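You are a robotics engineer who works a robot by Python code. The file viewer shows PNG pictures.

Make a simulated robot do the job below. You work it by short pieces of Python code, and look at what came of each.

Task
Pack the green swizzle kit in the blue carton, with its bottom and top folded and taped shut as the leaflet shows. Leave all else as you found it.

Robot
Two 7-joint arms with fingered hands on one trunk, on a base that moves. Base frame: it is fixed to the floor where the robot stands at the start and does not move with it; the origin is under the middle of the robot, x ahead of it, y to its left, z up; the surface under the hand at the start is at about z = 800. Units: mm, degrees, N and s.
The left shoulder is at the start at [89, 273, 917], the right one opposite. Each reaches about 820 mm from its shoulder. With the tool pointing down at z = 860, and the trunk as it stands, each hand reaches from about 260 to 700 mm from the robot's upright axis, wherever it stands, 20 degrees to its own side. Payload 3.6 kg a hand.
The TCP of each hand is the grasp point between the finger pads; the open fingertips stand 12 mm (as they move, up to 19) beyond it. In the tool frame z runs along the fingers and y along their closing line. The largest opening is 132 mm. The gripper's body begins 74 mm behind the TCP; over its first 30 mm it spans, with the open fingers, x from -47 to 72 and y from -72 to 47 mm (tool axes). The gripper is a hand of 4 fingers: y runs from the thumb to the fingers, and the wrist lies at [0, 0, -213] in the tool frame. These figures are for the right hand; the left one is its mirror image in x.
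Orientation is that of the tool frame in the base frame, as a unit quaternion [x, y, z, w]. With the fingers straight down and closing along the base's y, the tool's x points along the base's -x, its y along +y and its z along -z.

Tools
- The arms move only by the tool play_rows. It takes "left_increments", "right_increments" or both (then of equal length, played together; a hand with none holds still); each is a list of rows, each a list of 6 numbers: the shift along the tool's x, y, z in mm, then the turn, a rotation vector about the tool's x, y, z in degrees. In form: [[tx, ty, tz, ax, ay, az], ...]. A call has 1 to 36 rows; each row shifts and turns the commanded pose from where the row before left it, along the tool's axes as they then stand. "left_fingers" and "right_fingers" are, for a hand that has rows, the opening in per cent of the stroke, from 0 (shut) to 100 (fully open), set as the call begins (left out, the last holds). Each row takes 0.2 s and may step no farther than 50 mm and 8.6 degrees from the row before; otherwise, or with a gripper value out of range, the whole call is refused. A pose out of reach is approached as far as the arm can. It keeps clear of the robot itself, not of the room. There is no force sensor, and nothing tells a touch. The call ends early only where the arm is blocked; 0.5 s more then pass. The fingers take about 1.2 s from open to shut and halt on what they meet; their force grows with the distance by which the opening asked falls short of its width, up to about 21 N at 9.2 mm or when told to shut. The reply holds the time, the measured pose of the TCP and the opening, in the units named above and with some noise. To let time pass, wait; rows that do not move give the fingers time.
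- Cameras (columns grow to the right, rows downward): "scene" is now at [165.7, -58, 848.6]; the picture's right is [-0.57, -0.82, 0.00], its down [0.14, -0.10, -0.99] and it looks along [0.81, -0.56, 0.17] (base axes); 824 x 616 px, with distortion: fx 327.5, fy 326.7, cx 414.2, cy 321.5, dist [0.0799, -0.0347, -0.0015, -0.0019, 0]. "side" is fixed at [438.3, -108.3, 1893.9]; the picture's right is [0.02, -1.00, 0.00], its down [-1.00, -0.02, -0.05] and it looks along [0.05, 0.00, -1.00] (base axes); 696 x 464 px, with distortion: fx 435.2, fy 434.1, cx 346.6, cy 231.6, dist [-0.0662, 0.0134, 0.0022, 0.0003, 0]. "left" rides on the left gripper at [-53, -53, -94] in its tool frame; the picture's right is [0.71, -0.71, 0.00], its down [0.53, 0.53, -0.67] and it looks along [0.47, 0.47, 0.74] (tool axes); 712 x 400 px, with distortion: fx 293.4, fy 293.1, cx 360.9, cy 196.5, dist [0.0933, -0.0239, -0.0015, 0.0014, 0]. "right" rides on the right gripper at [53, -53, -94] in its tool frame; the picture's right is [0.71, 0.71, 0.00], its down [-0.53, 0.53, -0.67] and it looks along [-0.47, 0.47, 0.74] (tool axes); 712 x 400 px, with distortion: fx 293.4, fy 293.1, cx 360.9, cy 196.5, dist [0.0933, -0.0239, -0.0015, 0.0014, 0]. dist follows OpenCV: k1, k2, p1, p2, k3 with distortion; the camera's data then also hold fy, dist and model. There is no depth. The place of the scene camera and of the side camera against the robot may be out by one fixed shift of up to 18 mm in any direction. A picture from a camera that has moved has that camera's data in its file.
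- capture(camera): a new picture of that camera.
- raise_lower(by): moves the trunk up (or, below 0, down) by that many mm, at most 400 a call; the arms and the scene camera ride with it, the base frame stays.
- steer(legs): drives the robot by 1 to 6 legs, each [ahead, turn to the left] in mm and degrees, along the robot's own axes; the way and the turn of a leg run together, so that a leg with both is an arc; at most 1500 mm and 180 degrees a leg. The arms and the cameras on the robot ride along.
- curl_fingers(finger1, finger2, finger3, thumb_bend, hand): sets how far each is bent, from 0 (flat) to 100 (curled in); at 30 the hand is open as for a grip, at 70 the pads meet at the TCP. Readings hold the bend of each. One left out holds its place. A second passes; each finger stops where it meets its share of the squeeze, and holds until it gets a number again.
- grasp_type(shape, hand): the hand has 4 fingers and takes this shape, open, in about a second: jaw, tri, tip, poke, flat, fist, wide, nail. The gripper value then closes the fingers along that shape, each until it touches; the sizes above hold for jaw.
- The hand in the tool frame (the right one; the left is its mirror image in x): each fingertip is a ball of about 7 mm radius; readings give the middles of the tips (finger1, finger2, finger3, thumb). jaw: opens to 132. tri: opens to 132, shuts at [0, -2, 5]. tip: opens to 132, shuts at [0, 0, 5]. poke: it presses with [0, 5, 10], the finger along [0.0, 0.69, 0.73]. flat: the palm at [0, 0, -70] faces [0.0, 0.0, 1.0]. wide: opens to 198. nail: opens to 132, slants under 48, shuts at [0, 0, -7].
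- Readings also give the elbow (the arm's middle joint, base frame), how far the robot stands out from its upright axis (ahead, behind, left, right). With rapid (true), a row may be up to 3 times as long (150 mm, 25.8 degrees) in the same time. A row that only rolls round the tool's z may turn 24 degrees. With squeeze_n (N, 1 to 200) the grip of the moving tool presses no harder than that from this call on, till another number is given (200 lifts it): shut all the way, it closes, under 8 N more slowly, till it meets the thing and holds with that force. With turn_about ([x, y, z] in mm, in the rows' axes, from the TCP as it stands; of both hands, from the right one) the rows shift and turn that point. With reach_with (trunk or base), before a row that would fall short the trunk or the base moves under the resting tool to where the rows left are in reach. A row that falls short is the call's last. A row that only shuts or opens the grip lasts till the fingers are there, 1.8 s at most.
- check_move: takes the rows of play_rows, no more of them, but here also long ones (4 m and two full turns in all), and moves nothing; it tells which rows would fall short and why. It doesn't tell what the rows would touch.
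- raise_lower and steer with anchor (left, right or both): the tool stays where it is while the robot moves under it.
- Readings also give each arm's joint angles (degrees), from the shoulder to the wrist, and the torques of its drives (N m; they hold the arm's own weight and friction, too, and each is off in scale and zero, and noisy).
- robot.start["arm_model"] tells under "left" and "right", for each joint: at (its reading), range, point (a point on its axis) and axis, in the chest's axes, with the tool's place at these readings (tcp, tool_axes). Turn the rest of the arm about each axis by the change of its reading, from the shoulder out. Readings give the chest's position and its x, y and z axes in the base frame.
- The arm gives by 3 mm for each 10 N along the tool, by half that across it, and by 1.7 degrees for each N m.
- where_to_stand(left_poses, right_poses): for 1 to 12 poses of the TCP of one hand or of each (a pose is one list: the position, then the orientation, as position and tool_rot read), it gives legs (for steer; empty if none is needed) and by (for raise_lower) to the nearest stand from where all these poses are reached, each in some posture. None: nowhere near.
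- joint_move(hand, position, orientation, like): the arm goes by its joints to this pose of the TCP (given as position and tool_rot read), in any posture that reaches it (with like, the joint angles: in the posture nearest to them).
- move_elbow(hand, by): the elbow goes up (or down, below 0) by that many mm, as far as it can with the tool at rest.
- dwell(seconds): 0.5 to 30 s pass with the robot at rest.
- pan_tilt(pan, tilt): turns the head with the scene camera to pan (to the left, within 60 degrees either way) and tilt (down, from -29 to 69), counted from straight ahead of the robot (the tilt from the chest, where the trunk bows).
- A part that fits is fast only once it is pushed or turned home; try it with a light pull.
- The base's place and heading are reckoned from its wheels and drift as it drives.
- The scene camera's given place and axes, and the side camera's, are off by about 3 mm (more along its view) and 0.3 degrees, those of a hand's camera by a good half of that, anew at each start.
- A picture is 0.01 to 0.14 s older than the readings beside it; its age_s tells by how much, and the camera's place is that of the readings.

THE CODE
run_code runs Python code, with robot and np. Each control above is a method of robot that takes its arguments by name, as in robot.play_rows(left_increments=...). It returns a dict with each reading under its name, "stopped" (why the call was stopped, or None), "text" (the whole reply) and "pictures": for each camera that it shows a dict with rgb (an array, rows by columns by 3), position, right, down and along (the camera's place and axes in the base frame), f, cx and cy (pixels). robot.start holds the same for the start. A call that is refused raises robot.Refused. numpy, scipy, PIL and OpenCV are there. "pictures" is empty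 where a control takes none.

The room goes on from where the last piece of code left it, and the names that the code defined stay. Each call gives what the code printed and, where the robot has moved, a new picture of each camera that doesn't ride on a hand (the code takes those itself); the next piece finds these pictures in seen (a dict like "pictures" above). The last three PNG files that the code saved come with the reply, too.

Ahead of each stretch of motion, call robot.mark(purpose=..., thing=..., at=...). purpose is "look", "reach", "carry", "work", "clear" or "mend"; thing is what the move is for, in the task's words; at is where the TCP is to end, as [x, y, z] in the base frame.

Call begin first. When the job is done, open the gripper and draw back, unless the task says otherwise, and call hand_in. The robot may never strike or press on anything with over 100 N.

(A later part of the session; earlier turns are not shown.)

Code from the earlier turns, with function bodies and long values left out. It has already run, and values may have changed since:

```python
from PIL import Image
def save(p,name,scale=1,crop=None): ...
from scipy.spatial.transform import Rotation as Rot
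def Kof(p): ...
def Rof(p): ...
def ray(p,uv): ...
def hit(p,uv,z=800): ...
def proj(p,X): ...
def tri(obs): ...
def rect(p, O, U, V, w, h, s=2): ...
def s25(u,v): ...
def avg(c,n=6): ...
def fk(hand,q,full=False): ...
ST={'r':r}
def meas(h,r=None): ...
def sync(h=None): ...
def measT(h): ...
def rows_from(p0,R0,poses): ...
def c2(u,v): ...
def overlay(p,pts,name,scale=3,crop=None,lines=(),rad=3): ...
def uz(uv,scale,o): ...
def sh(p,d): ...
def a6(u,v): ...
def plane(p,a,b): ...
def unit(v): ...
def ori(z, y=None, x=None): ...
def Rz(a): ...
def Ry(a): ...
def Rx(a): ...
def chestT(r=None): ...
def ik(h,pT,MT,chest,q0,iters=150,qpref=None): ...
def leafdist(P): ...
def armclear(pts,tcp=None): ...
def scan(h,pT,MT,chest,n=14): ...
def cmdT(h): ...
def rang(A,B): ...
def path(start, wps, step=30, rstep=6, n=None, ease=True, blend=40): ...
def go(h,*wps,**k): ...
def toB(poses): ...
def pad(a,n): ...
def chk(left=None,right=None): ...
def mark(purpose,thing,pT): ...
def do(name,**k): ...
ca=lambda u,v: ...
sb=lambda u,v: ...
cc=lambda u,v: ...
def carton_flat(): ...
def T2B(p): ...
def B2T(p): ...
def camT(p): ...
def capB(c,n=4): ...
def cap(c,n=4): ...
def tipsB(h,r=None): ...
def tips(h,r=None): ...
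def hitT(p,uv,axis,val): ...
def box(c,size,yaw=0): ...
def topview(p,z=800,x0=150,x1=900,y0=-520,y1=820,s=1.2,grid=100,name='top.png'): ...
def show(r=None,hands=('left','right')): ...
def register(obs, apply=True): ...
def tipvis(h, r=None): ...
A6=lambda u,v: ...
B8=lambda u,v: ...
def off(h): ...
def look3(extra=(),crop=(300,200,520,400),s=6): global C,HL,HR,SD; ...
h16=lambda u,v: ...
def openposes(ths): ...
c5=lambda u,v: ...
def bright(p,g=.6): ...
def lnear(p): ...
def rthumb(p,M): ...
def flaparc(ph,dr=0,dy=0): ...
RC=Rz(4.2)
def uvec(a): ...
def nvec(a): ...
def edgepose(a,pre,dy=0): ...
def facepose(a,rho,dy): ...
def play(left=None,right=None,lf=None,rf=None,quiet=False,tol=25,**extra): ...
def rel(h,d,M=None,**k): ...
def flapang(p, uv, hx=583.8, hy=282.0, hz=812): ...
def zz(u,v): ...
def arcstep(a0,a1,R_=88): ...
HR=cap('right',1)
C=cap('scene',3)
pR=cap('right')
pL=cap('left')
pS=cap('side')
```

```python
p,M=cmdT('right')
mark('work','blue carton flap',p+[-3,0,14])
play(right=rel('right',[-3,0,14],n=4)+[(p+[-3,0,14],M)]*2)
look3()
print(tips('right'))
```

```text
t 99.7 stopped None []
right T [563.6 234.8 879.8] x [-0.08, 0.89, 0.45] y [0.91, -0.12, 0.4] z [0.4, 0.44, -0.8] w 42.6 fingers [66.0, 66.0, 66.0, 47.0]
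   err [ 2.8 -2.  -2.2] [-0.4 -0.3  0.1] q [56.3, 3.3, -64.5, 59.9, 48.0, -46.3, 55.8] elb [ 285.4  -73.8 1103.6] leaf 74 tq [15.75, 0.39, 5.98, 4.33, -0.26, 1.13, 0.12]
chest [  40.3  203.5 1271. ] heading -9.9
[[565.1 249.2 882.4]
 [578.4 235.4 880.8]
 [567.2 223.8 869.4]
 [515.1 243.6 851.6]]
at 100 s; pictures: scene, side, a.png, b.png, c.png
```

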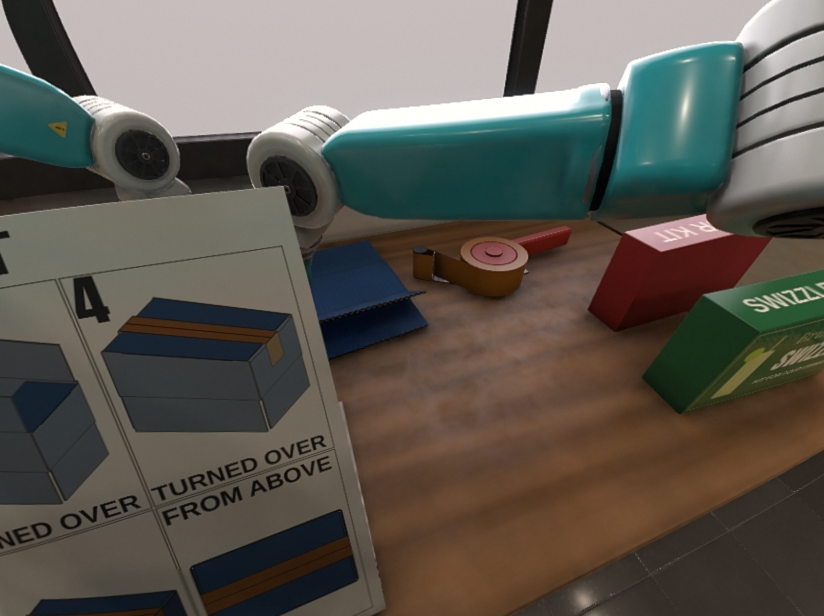

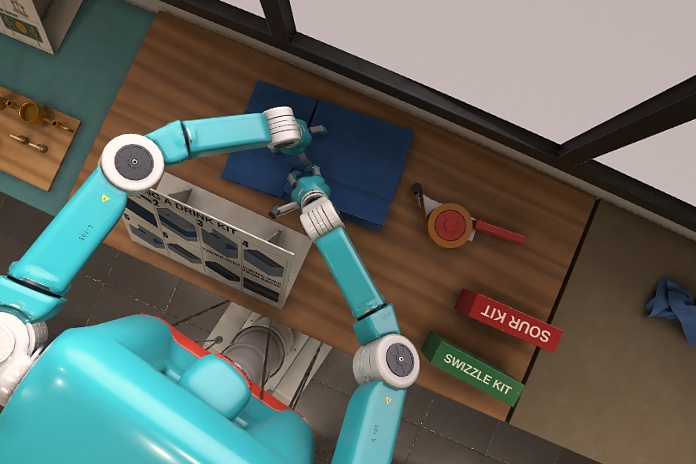

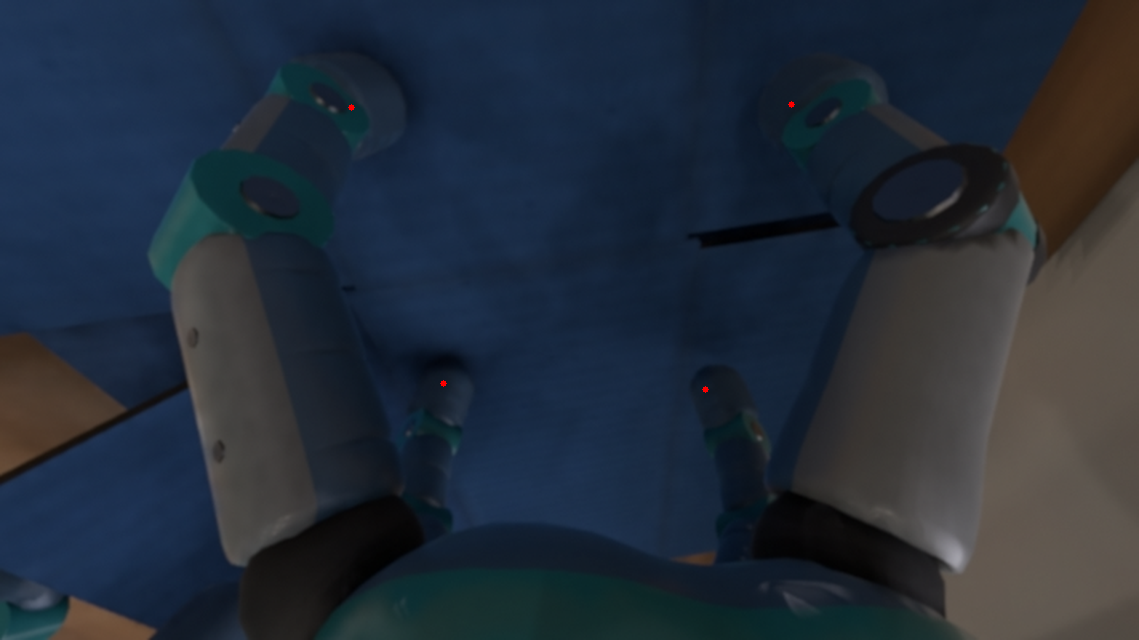

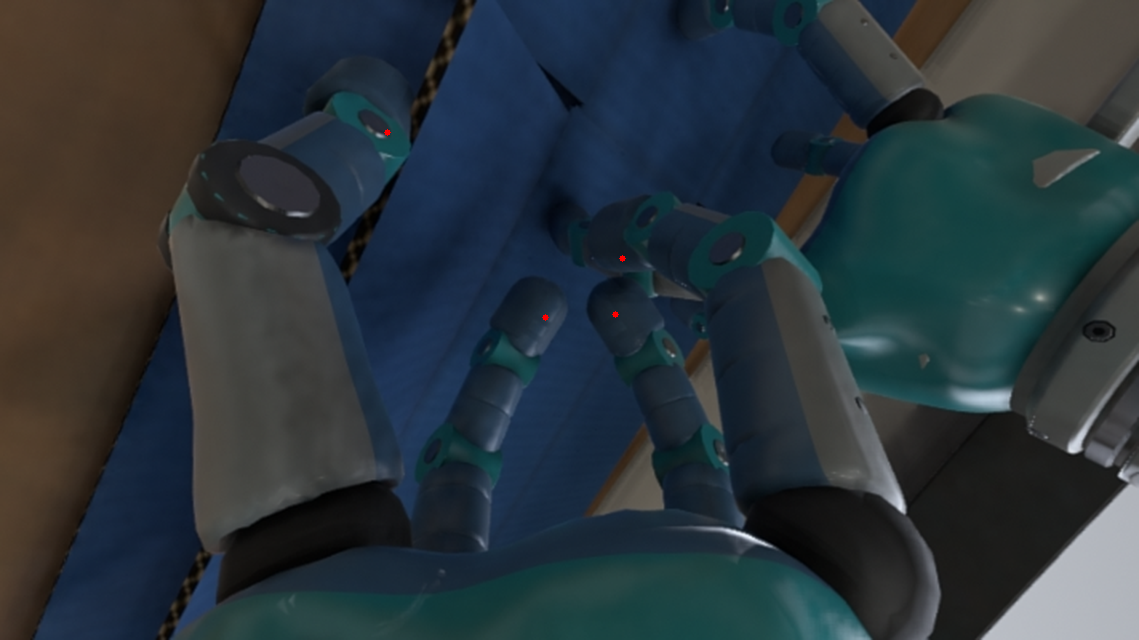

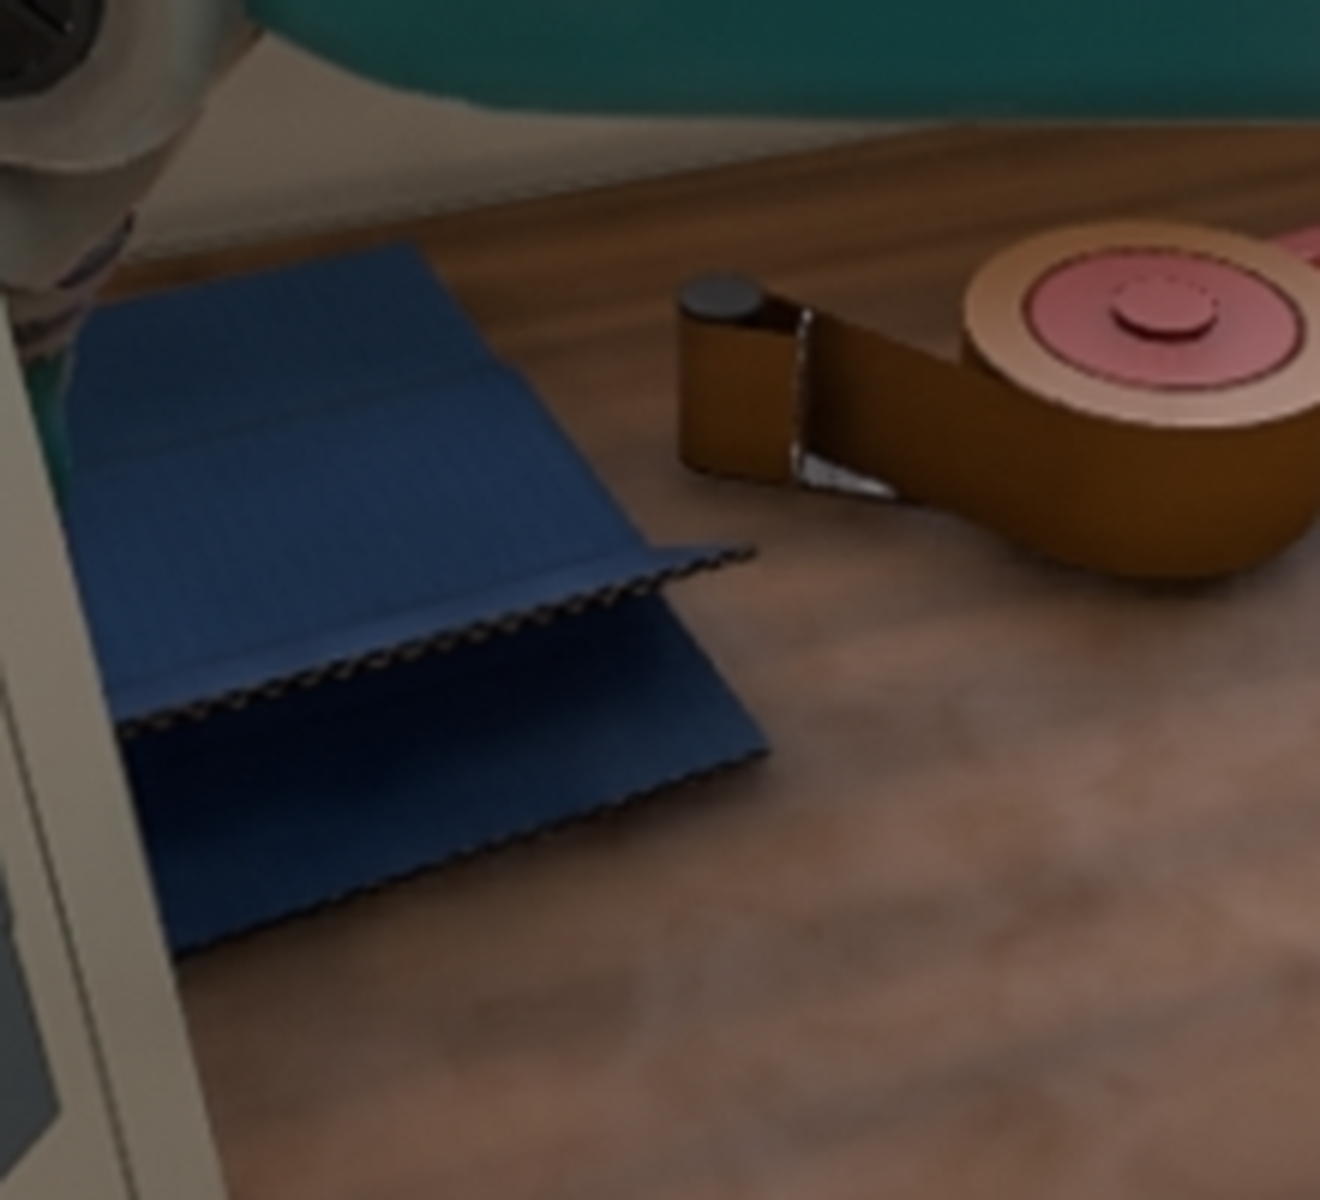

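```python
mark('reach','blue carton flap',cmdT('right')[0])
r=do('curl_fingers',thumb_bend=72,hand='right');show(hands=['right'])
look3()
print(tips('right'))
```

```text
t 100.8 stopped None []
right T [561.4 235.9 881.4] x [-0.08, 0.89, 0.46] y [0.91, -0.12, 0.39] z [0.4, 0.45, -0.8] w 24.9 fingers [66.0, 66.0, 66.0, 55.0]
   err [ 0.6 -0.9 -0.6] [-0.1  0.1  0.1] q [56.4, 3.3, -64.4, 60.2, 48.3, -46.5, 55.9] elb [ 285.4  -73.8 1103.6] leaf 72 tq [15.51, 1.96, 5.78, 2.41, -0.77, 1.04, -0.02]
chest [  39.9  203.6 1271. ] heading -9.9
[[562.9 250.3 884. ]
 [576.2 236.5 882.4]
 [564.9 225.  870.9]
 [529.3 242.8 861.6]]
at 101 s; pictures: scene, side, a.png, b.png, c.png
```

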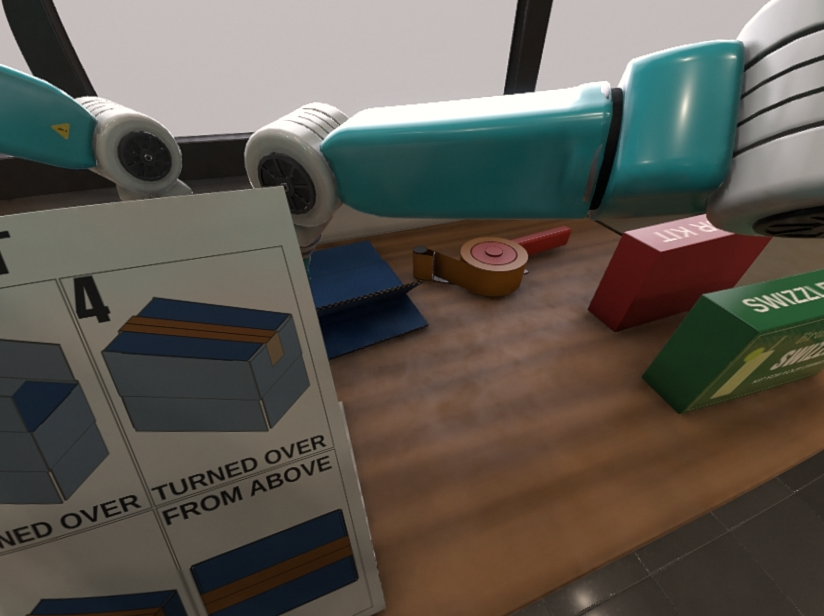

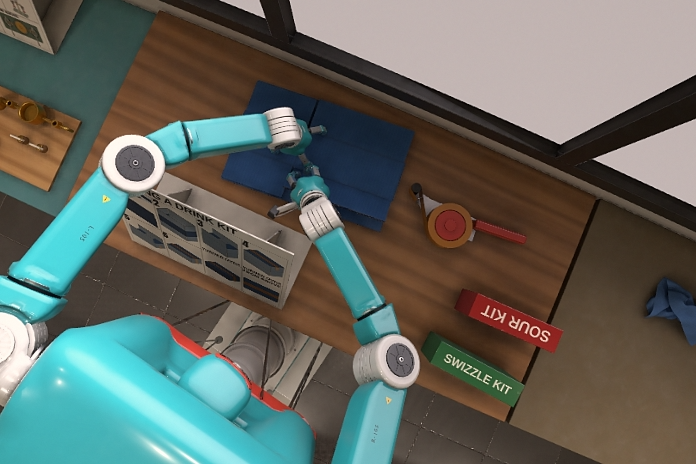

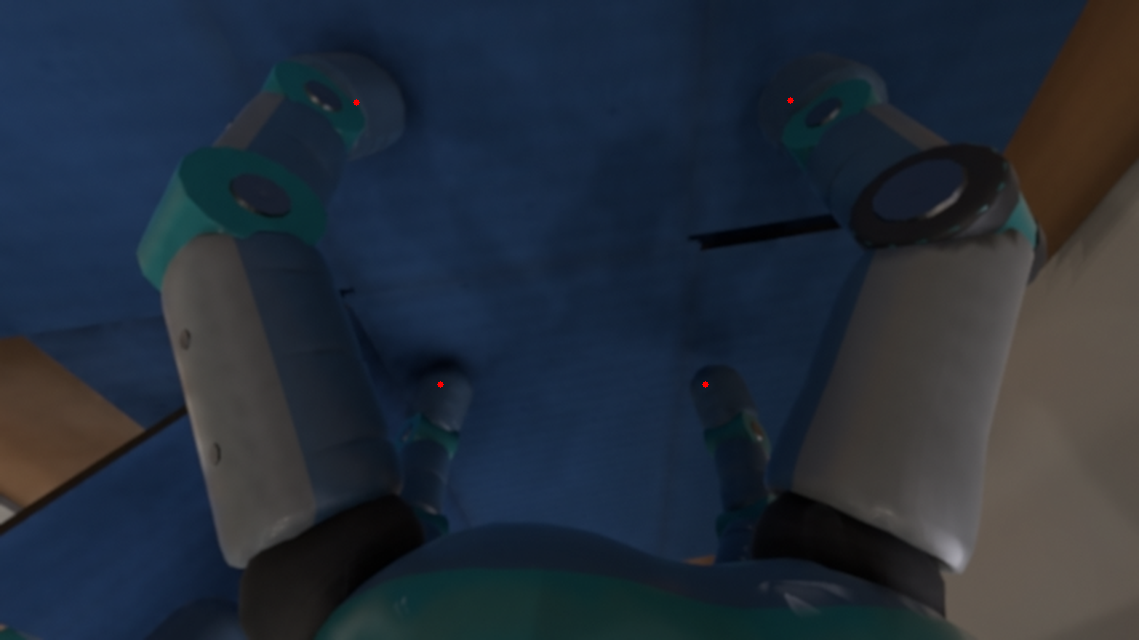

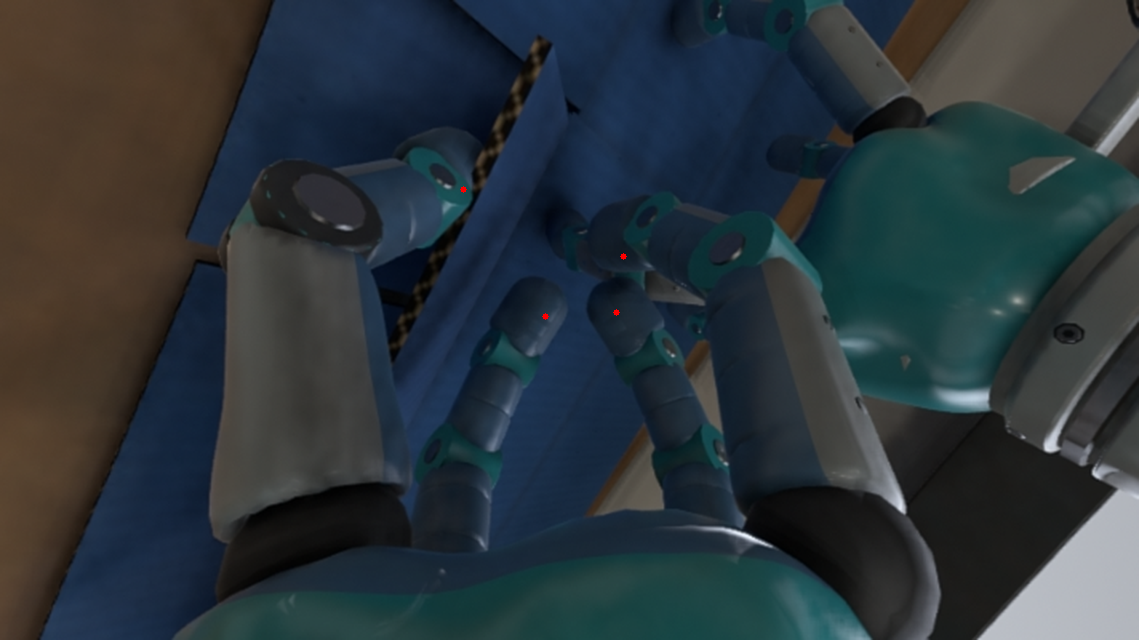

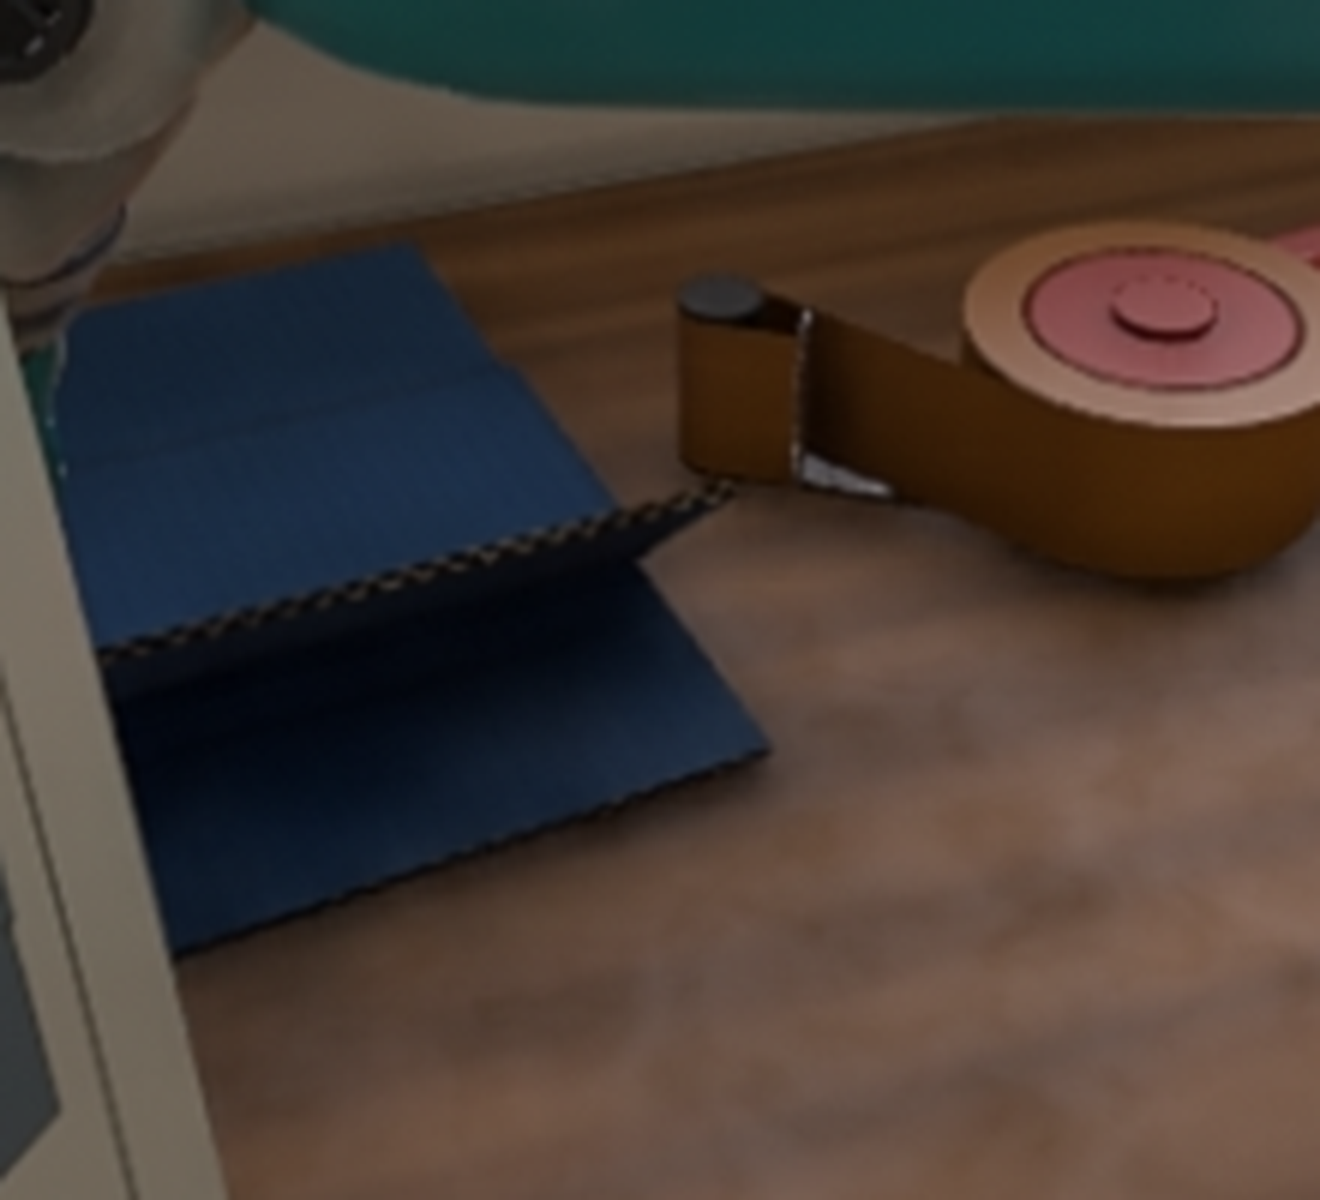

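```python
def jac(h,q=None,pt=None):
    r=ST['r'];q=np.array(q if q is not None else r[h+'_joint angles'],float);c,Cm=chestT(r)
    p0,M0=fk(h,q)[:2];J=[]
    for i in range(7):
        d=q.copy();d[i]+=.01;p1,M1=fk(h,d)[:2]
        w=Rot.from_matrix(M1@M0.T).as_rotvec()/np.radians(.01);v=(p1-p0)/np.radians(.01)/1000
        w=Cm@w;v=Cm@v
        if pt is not None: v=v+np.cross(w,(np.array(pt)-(Cm@p0+c))/1000)
        J.append(v)
    return np.array(J)
J=jac('right',pt=[530,243,868])
dt=np.array([15.51, 1.96, 5.78, 2.41, -0.77, 1.04, -0.02])-np.array([15.75, 0.39, 5.98, 4.33, -0.26, 1.13, 0.12])
F,res,_,_=np.linalg.lstsq(J,dt,rcond=None);print('force by the hand',F,res,J@F-dt)
pR=cap('right',8)
im=Image.fromarray(bright(pR)['rgb'] if isinstance(bright(pR),dict) else bright(pR)).crop((200,10,440,260)).resize((1200,1250),Image.LANCZOS);im.save('a.png')
print(flapang(pR,np.array([541,38])/1.6), flapang(pR,np.array([400,335])/1.6))
```

```text
force by the hand [ 4.9  0.6 -4.3] [0.1] [-0.1  0.1  0.   0.2 -0.2  0.2  0.1]
(np.float64(0.7608847008392594), np.float64(43.5)) (np.float64(0.3971378210530668), np.float64(44.25))
at 101 s; pictures: a.png
```

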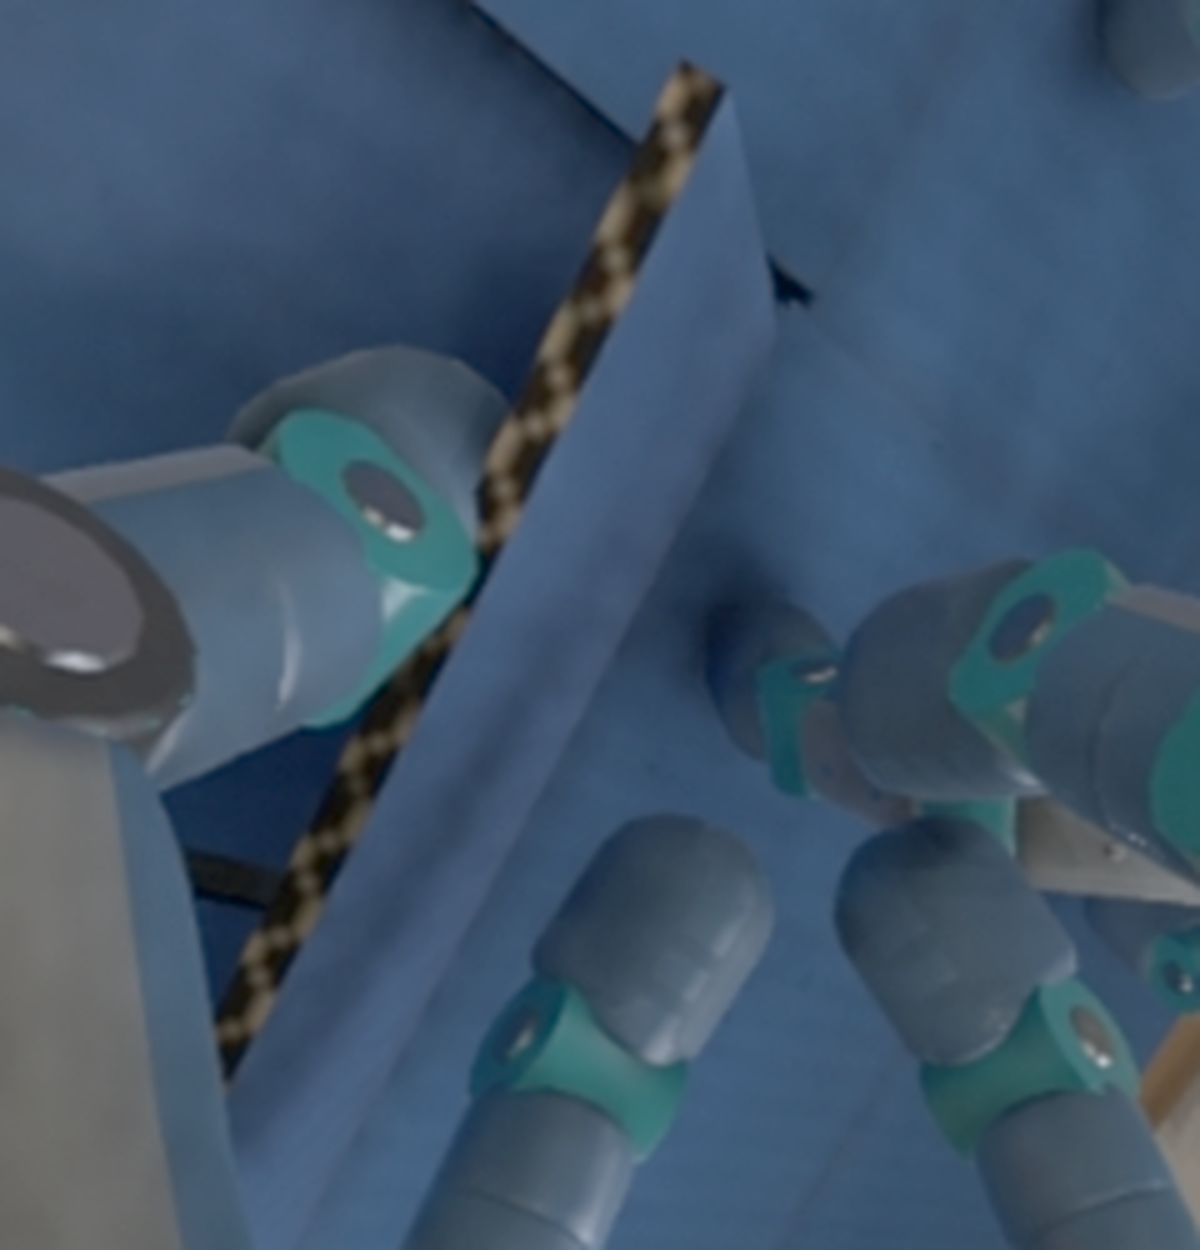

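```python
p,M=cmdT('right')
mark('reach','blue carton flap',p+[0,0,9])
play(right=rel('right',[0,0,9],n=3),quiet=True)
r=do('curl_fingers',thumb_bend=72,hand='right');show(hands=['right'])
look3()
print(tips('right'))
```

```text
t 102.6 stopped None []
right T [562.  235.6 889.1] x [-0.08, 0.89, 0.46] y [0.91, -0.12, 0.39] z [0.4, 0.45, -0.8] w 20.6 fingers [66.0, 66.0, 66.0, 61.0]
   err [ 1.3 -1.2 -1.9] [-0.1 -0.2  0.1] q [56.8, 3.9, -63.9, 61.7, 48.2, -47.7, 56.5] elb [ 290.7  -75.3 1106.7] leaf 73 tq [16.17, 1.13, 6.07, 2.83, -0.6, 1.25, -0.03]
chest [  40.   203.5 1271. ] heading -9.9
[[563.5 250.1 891.7]
 [576.8 236.2 890.1]
 [565.6 224.7 878.6]
 [536.2 244.  868.3]]
at 103 s; pictures: scene, side, a.png, b.png, c.png
```

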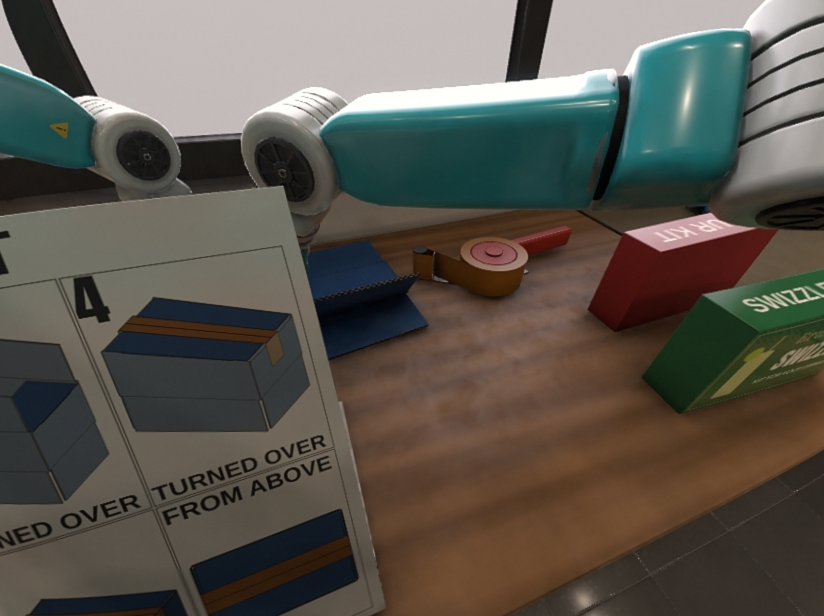

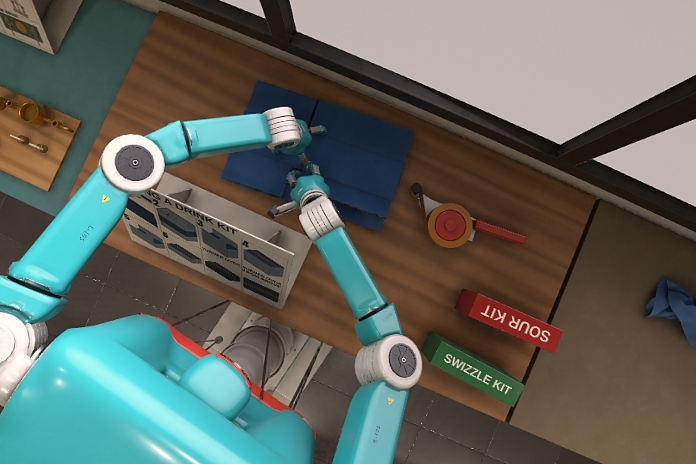

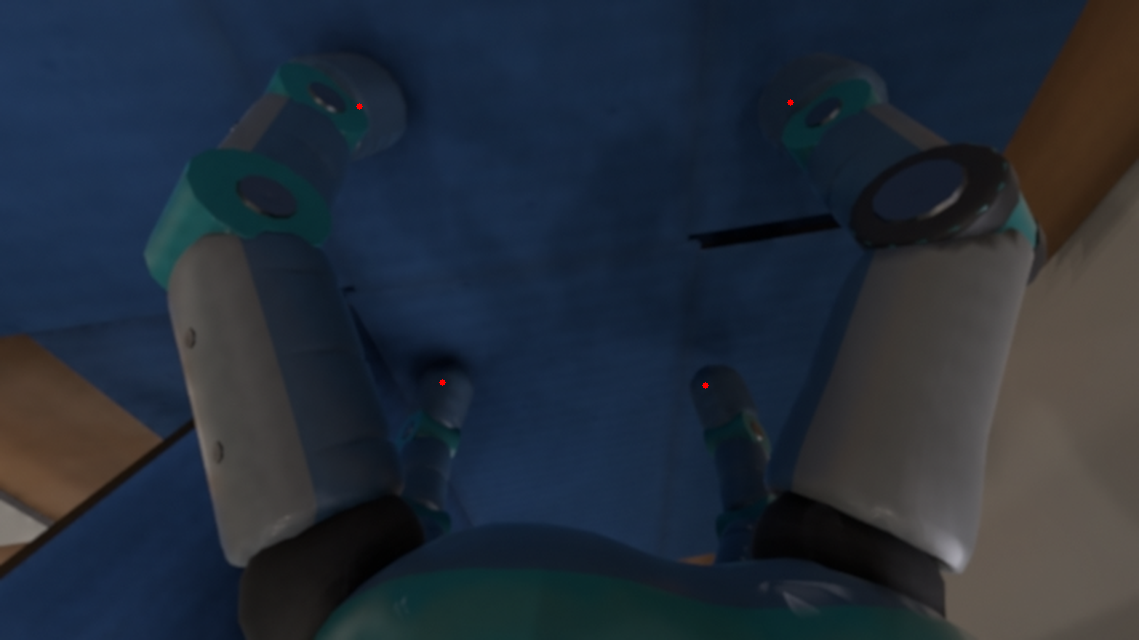

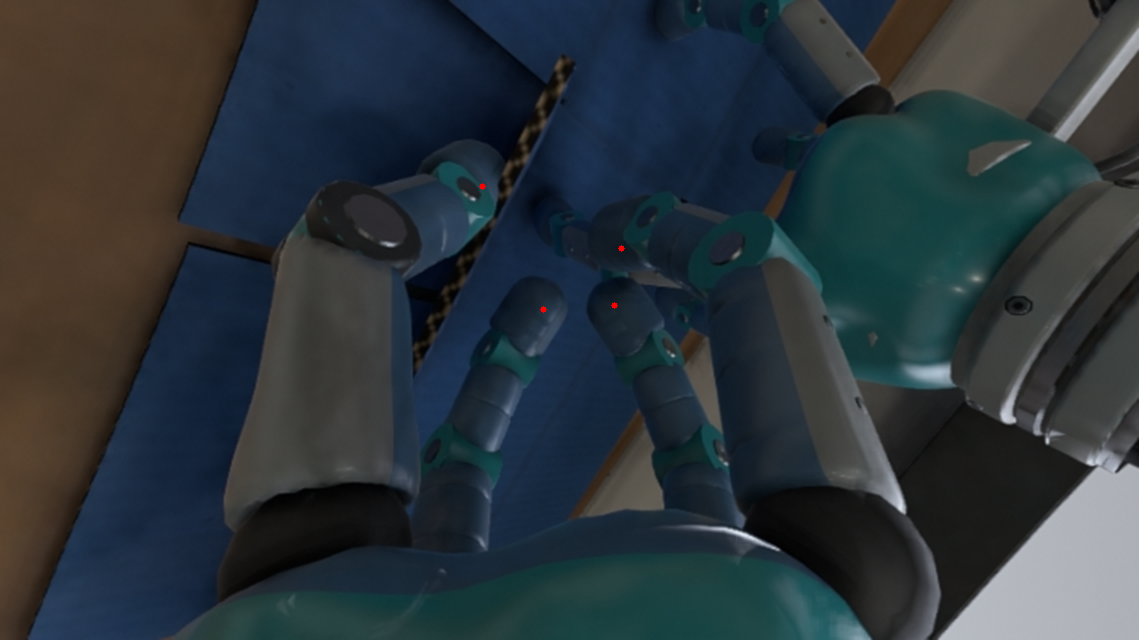

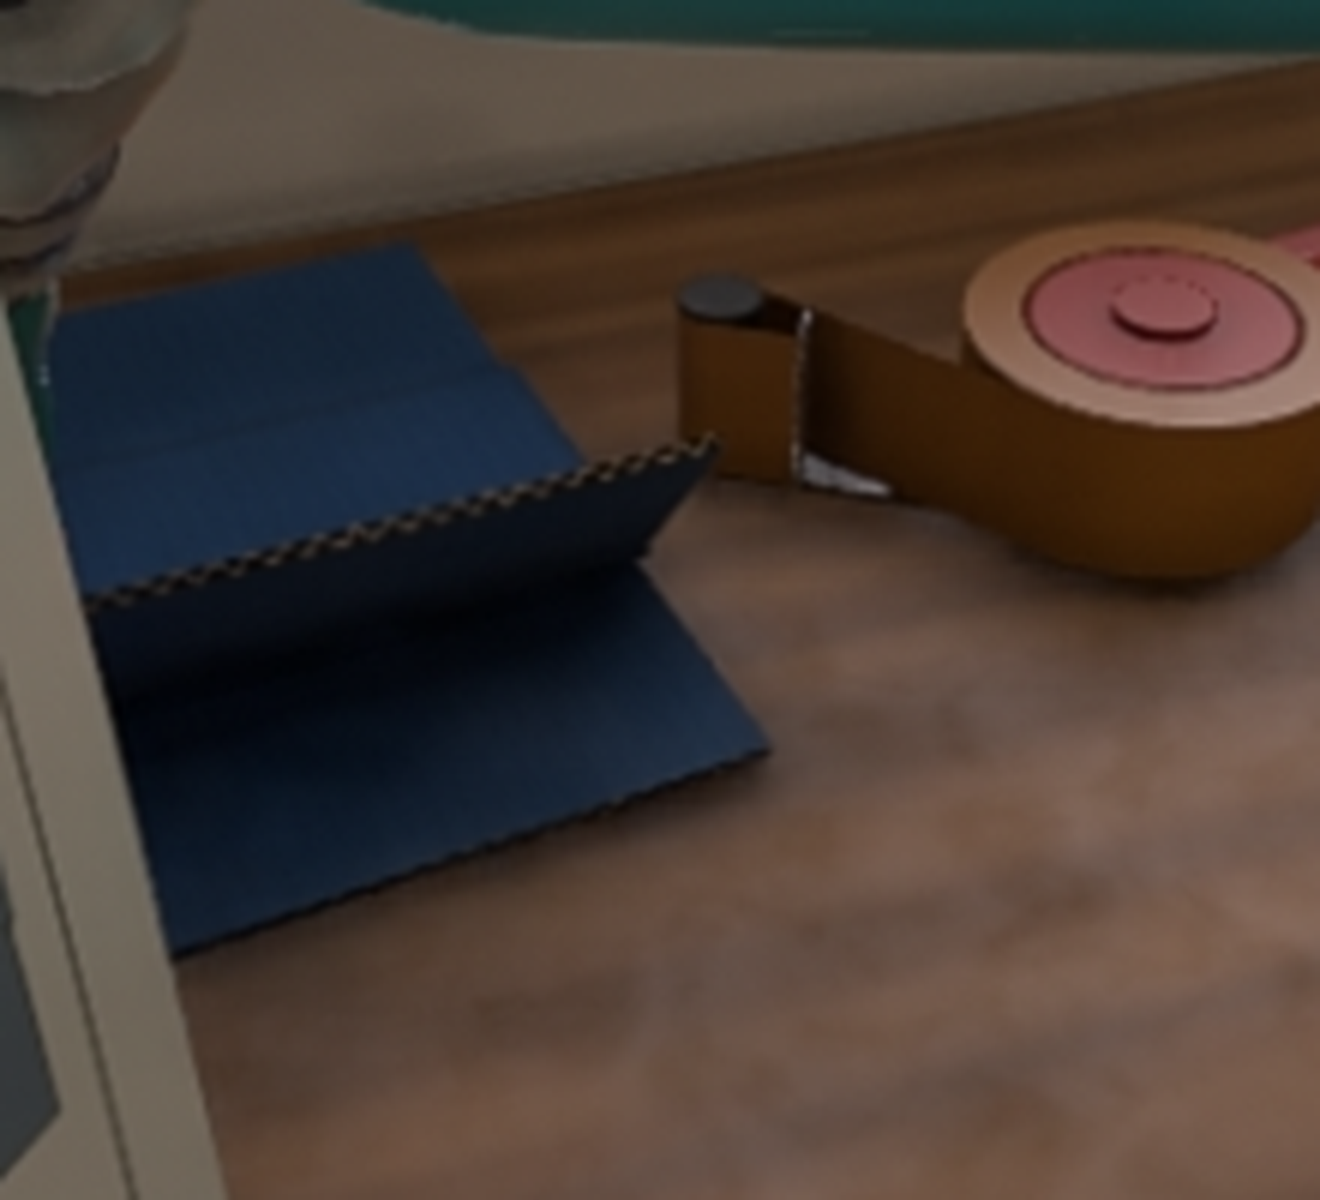

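```python
p,M=cmdT('right')
mark('work','blue carton flap',p+[7,0,5])
play(right=rel('right',[7,0,5],n=3),quiet=True)
r=do('curl_fingers',thumb_bend=64,hand='right');show(hands=['right'])
look3()
print(tips('right'),r['right_fingertips'])
```

```text
t 104.5 stopped None []
right T [567.3 237.  895.1] x [-0.09, 0.89, 0.45] y [0.92, -0.1, 0.39] z [0.39, 0.45, -0.8] w 8.8 fingers [66.0, 66.0, 66.0, 64.0]
   err [-0.5  0.3 -0.9] [-0.6  0.1  0.8] q [58.7, 3.6, -64.7, 59.8, 50.9, -47.2, 55.0] elb [ 294.9  -69.6 1114.5] leaf 77 tq [17.28, 3.21, 6.88, 2.05, -0.71, 1.18, 0.34]
chest [  40.2  203.8 1271.3] heading -9.9
[[568.6 251.5 897.6]
 [582.1 237.9 896. ]
 [570.  227.5 885.6]
 [550.9 242.4 881.9]] [[13.9, 0.7, 5.0], [-0.2, 13.8, 5.4], [-13.0, -0.2, 4.4], [0.3, -20.7, 6.6]]
at 105 s; pictures: scene, side, a.png, b.png, c.png
```

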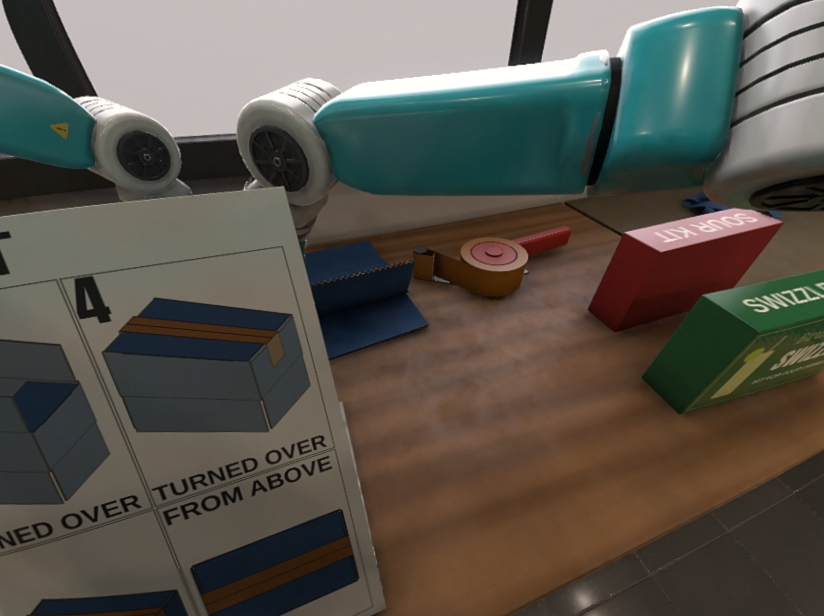

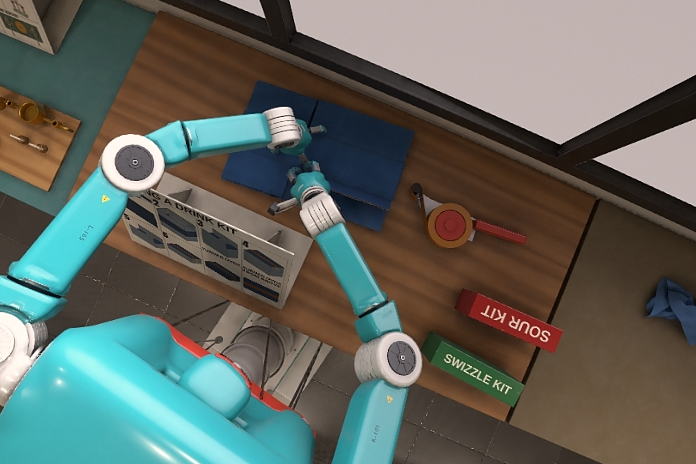

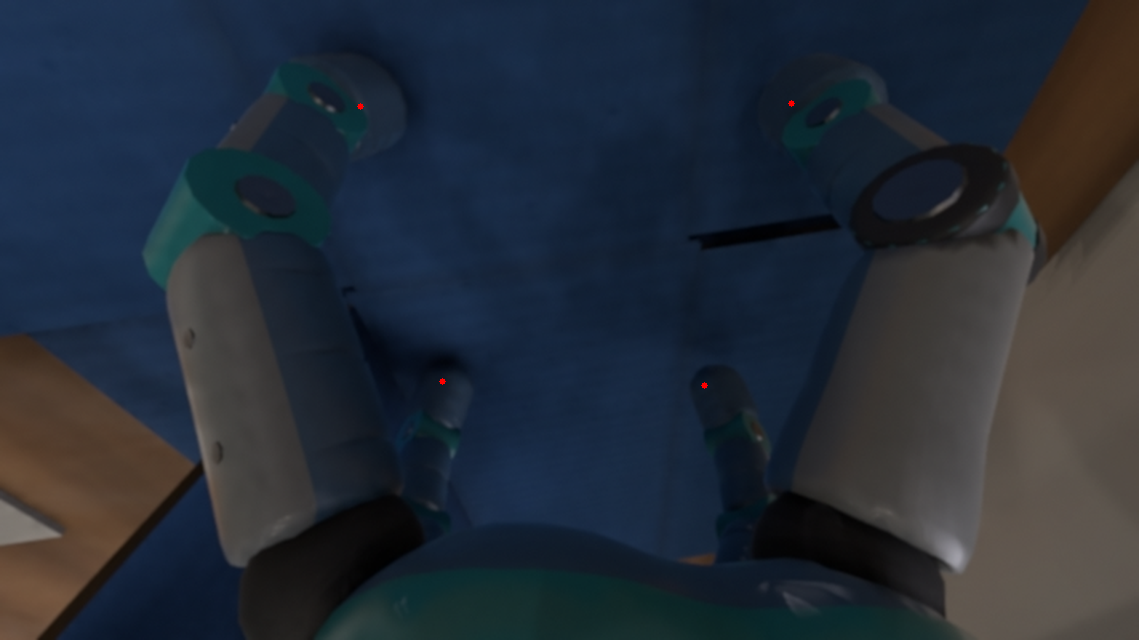

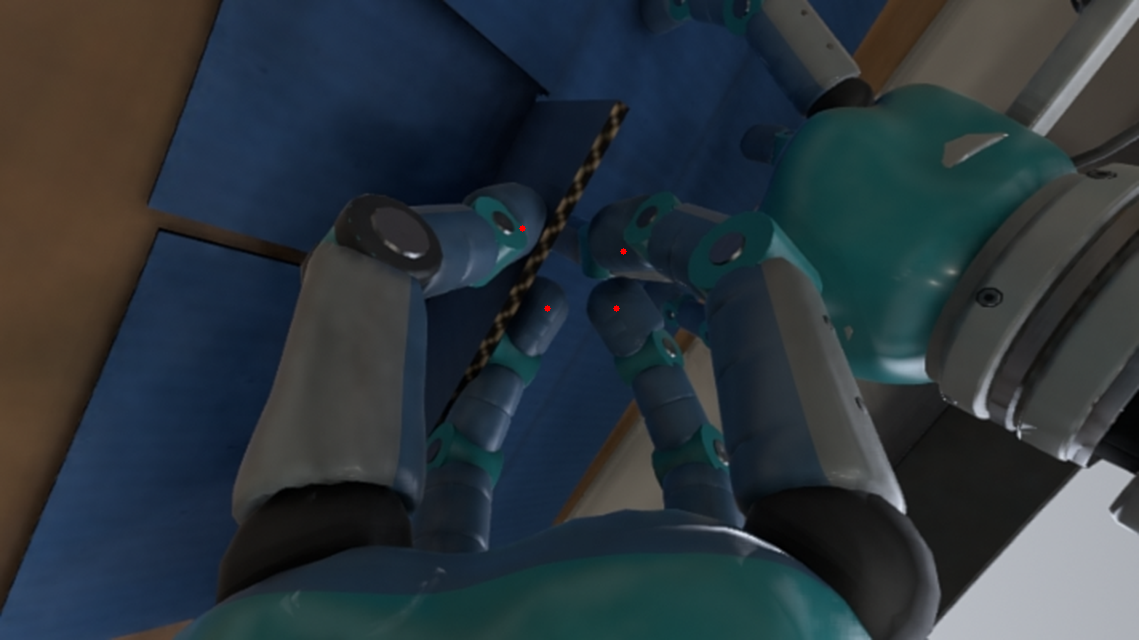

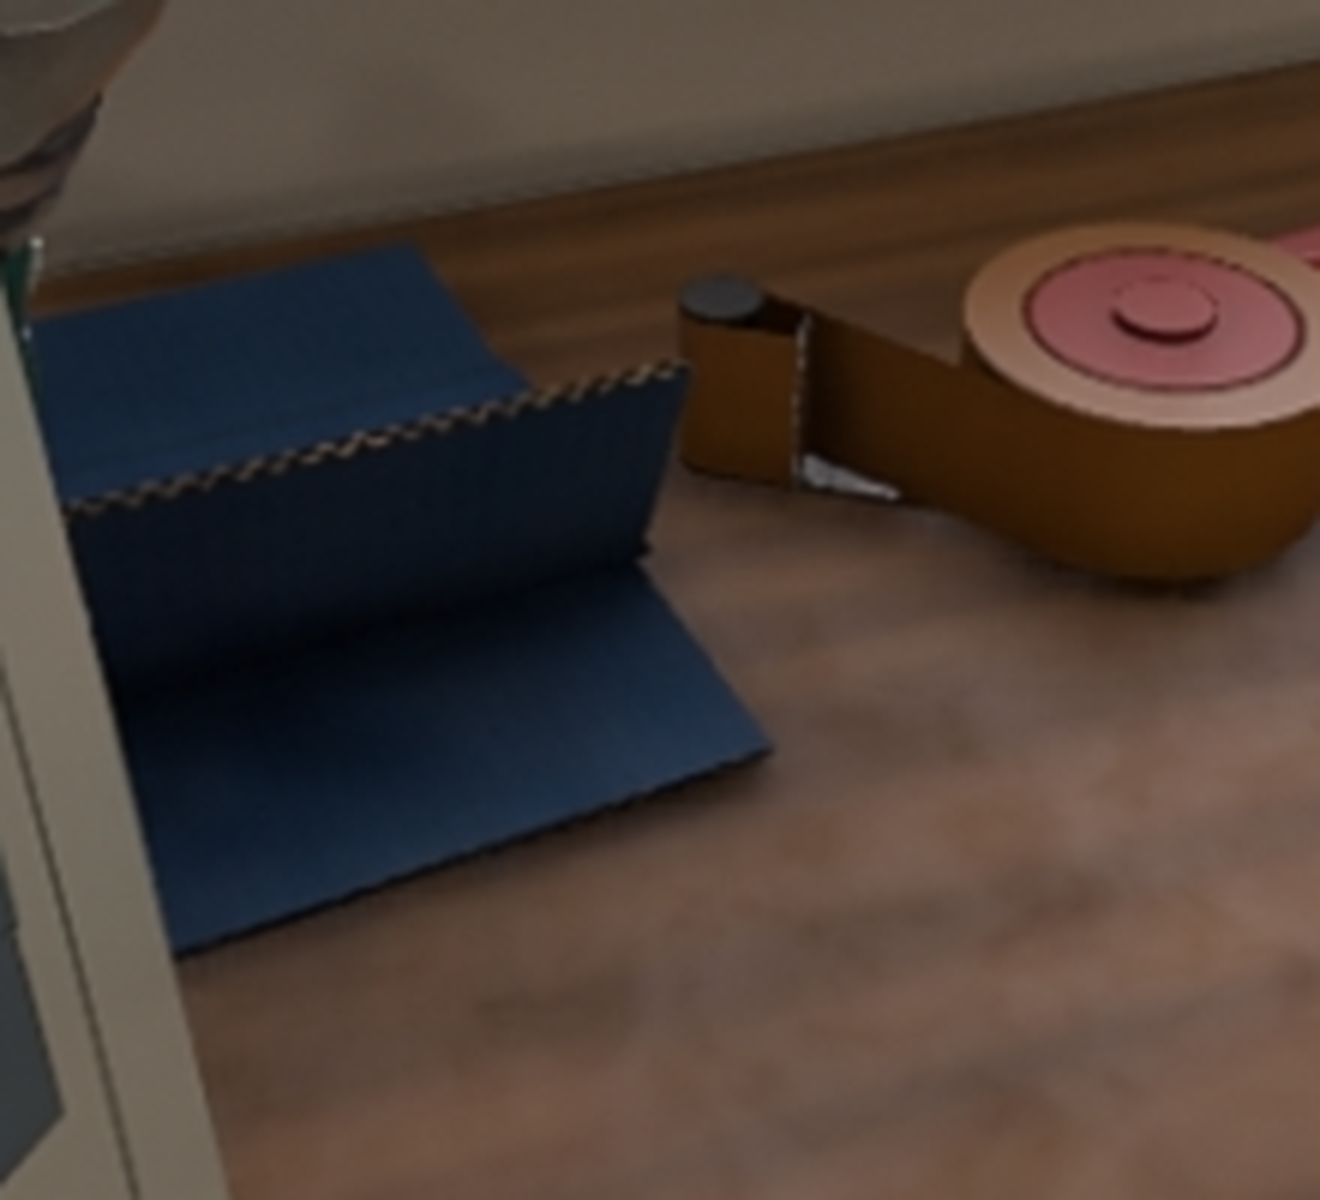

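```python
p,M=cmdT('right')
tg=np.array([561,236.7,871.])
mark('reach','blue carton flap',tg)
play(right=go('right',(p+[-6,0,-4],M),(tg,M),n=7,blend=4))
look3()
print(tips('right'),ST['r']['right_fingertips'])
```

```text
t 106.4 stopped None []
right T [563.1 236.7 872. ] x [-0.09, 0.89, 0.45] y [0.91, -0.11, 0.39] z [0.39, 0.45, -0.8] w 10.1 fingers [66.0, 66.0, 64.0, 65.0]
   err [2.1 0.  1. ] [-0.6  0.1  0.5] q [56.7, 2.5, -65.4, 57.8, 49.4, -45.1, 54.8] elb [ 292.5  -68.  1101.1] leaf 74 tq [14.25, 1.66, 5.45, 2.62, -0.57, 1.07, 0.11]
chest [  40.1  203.3 1270.8] heading -9.9
[[564.5 251.2 874.5]
 [577.8 237.5 872.9]
 [567.1 226.  859.7]
 [547.4 242.8 857.4]] [[13.9, 0.7, 5.0], [-0.2, 13.8, 5.4], [-15.4, 0.0, 6.7], [0.2, -20.7, 8.3]]
at 106 s; pictures: scene, side, a.png, b.png, c.png
```

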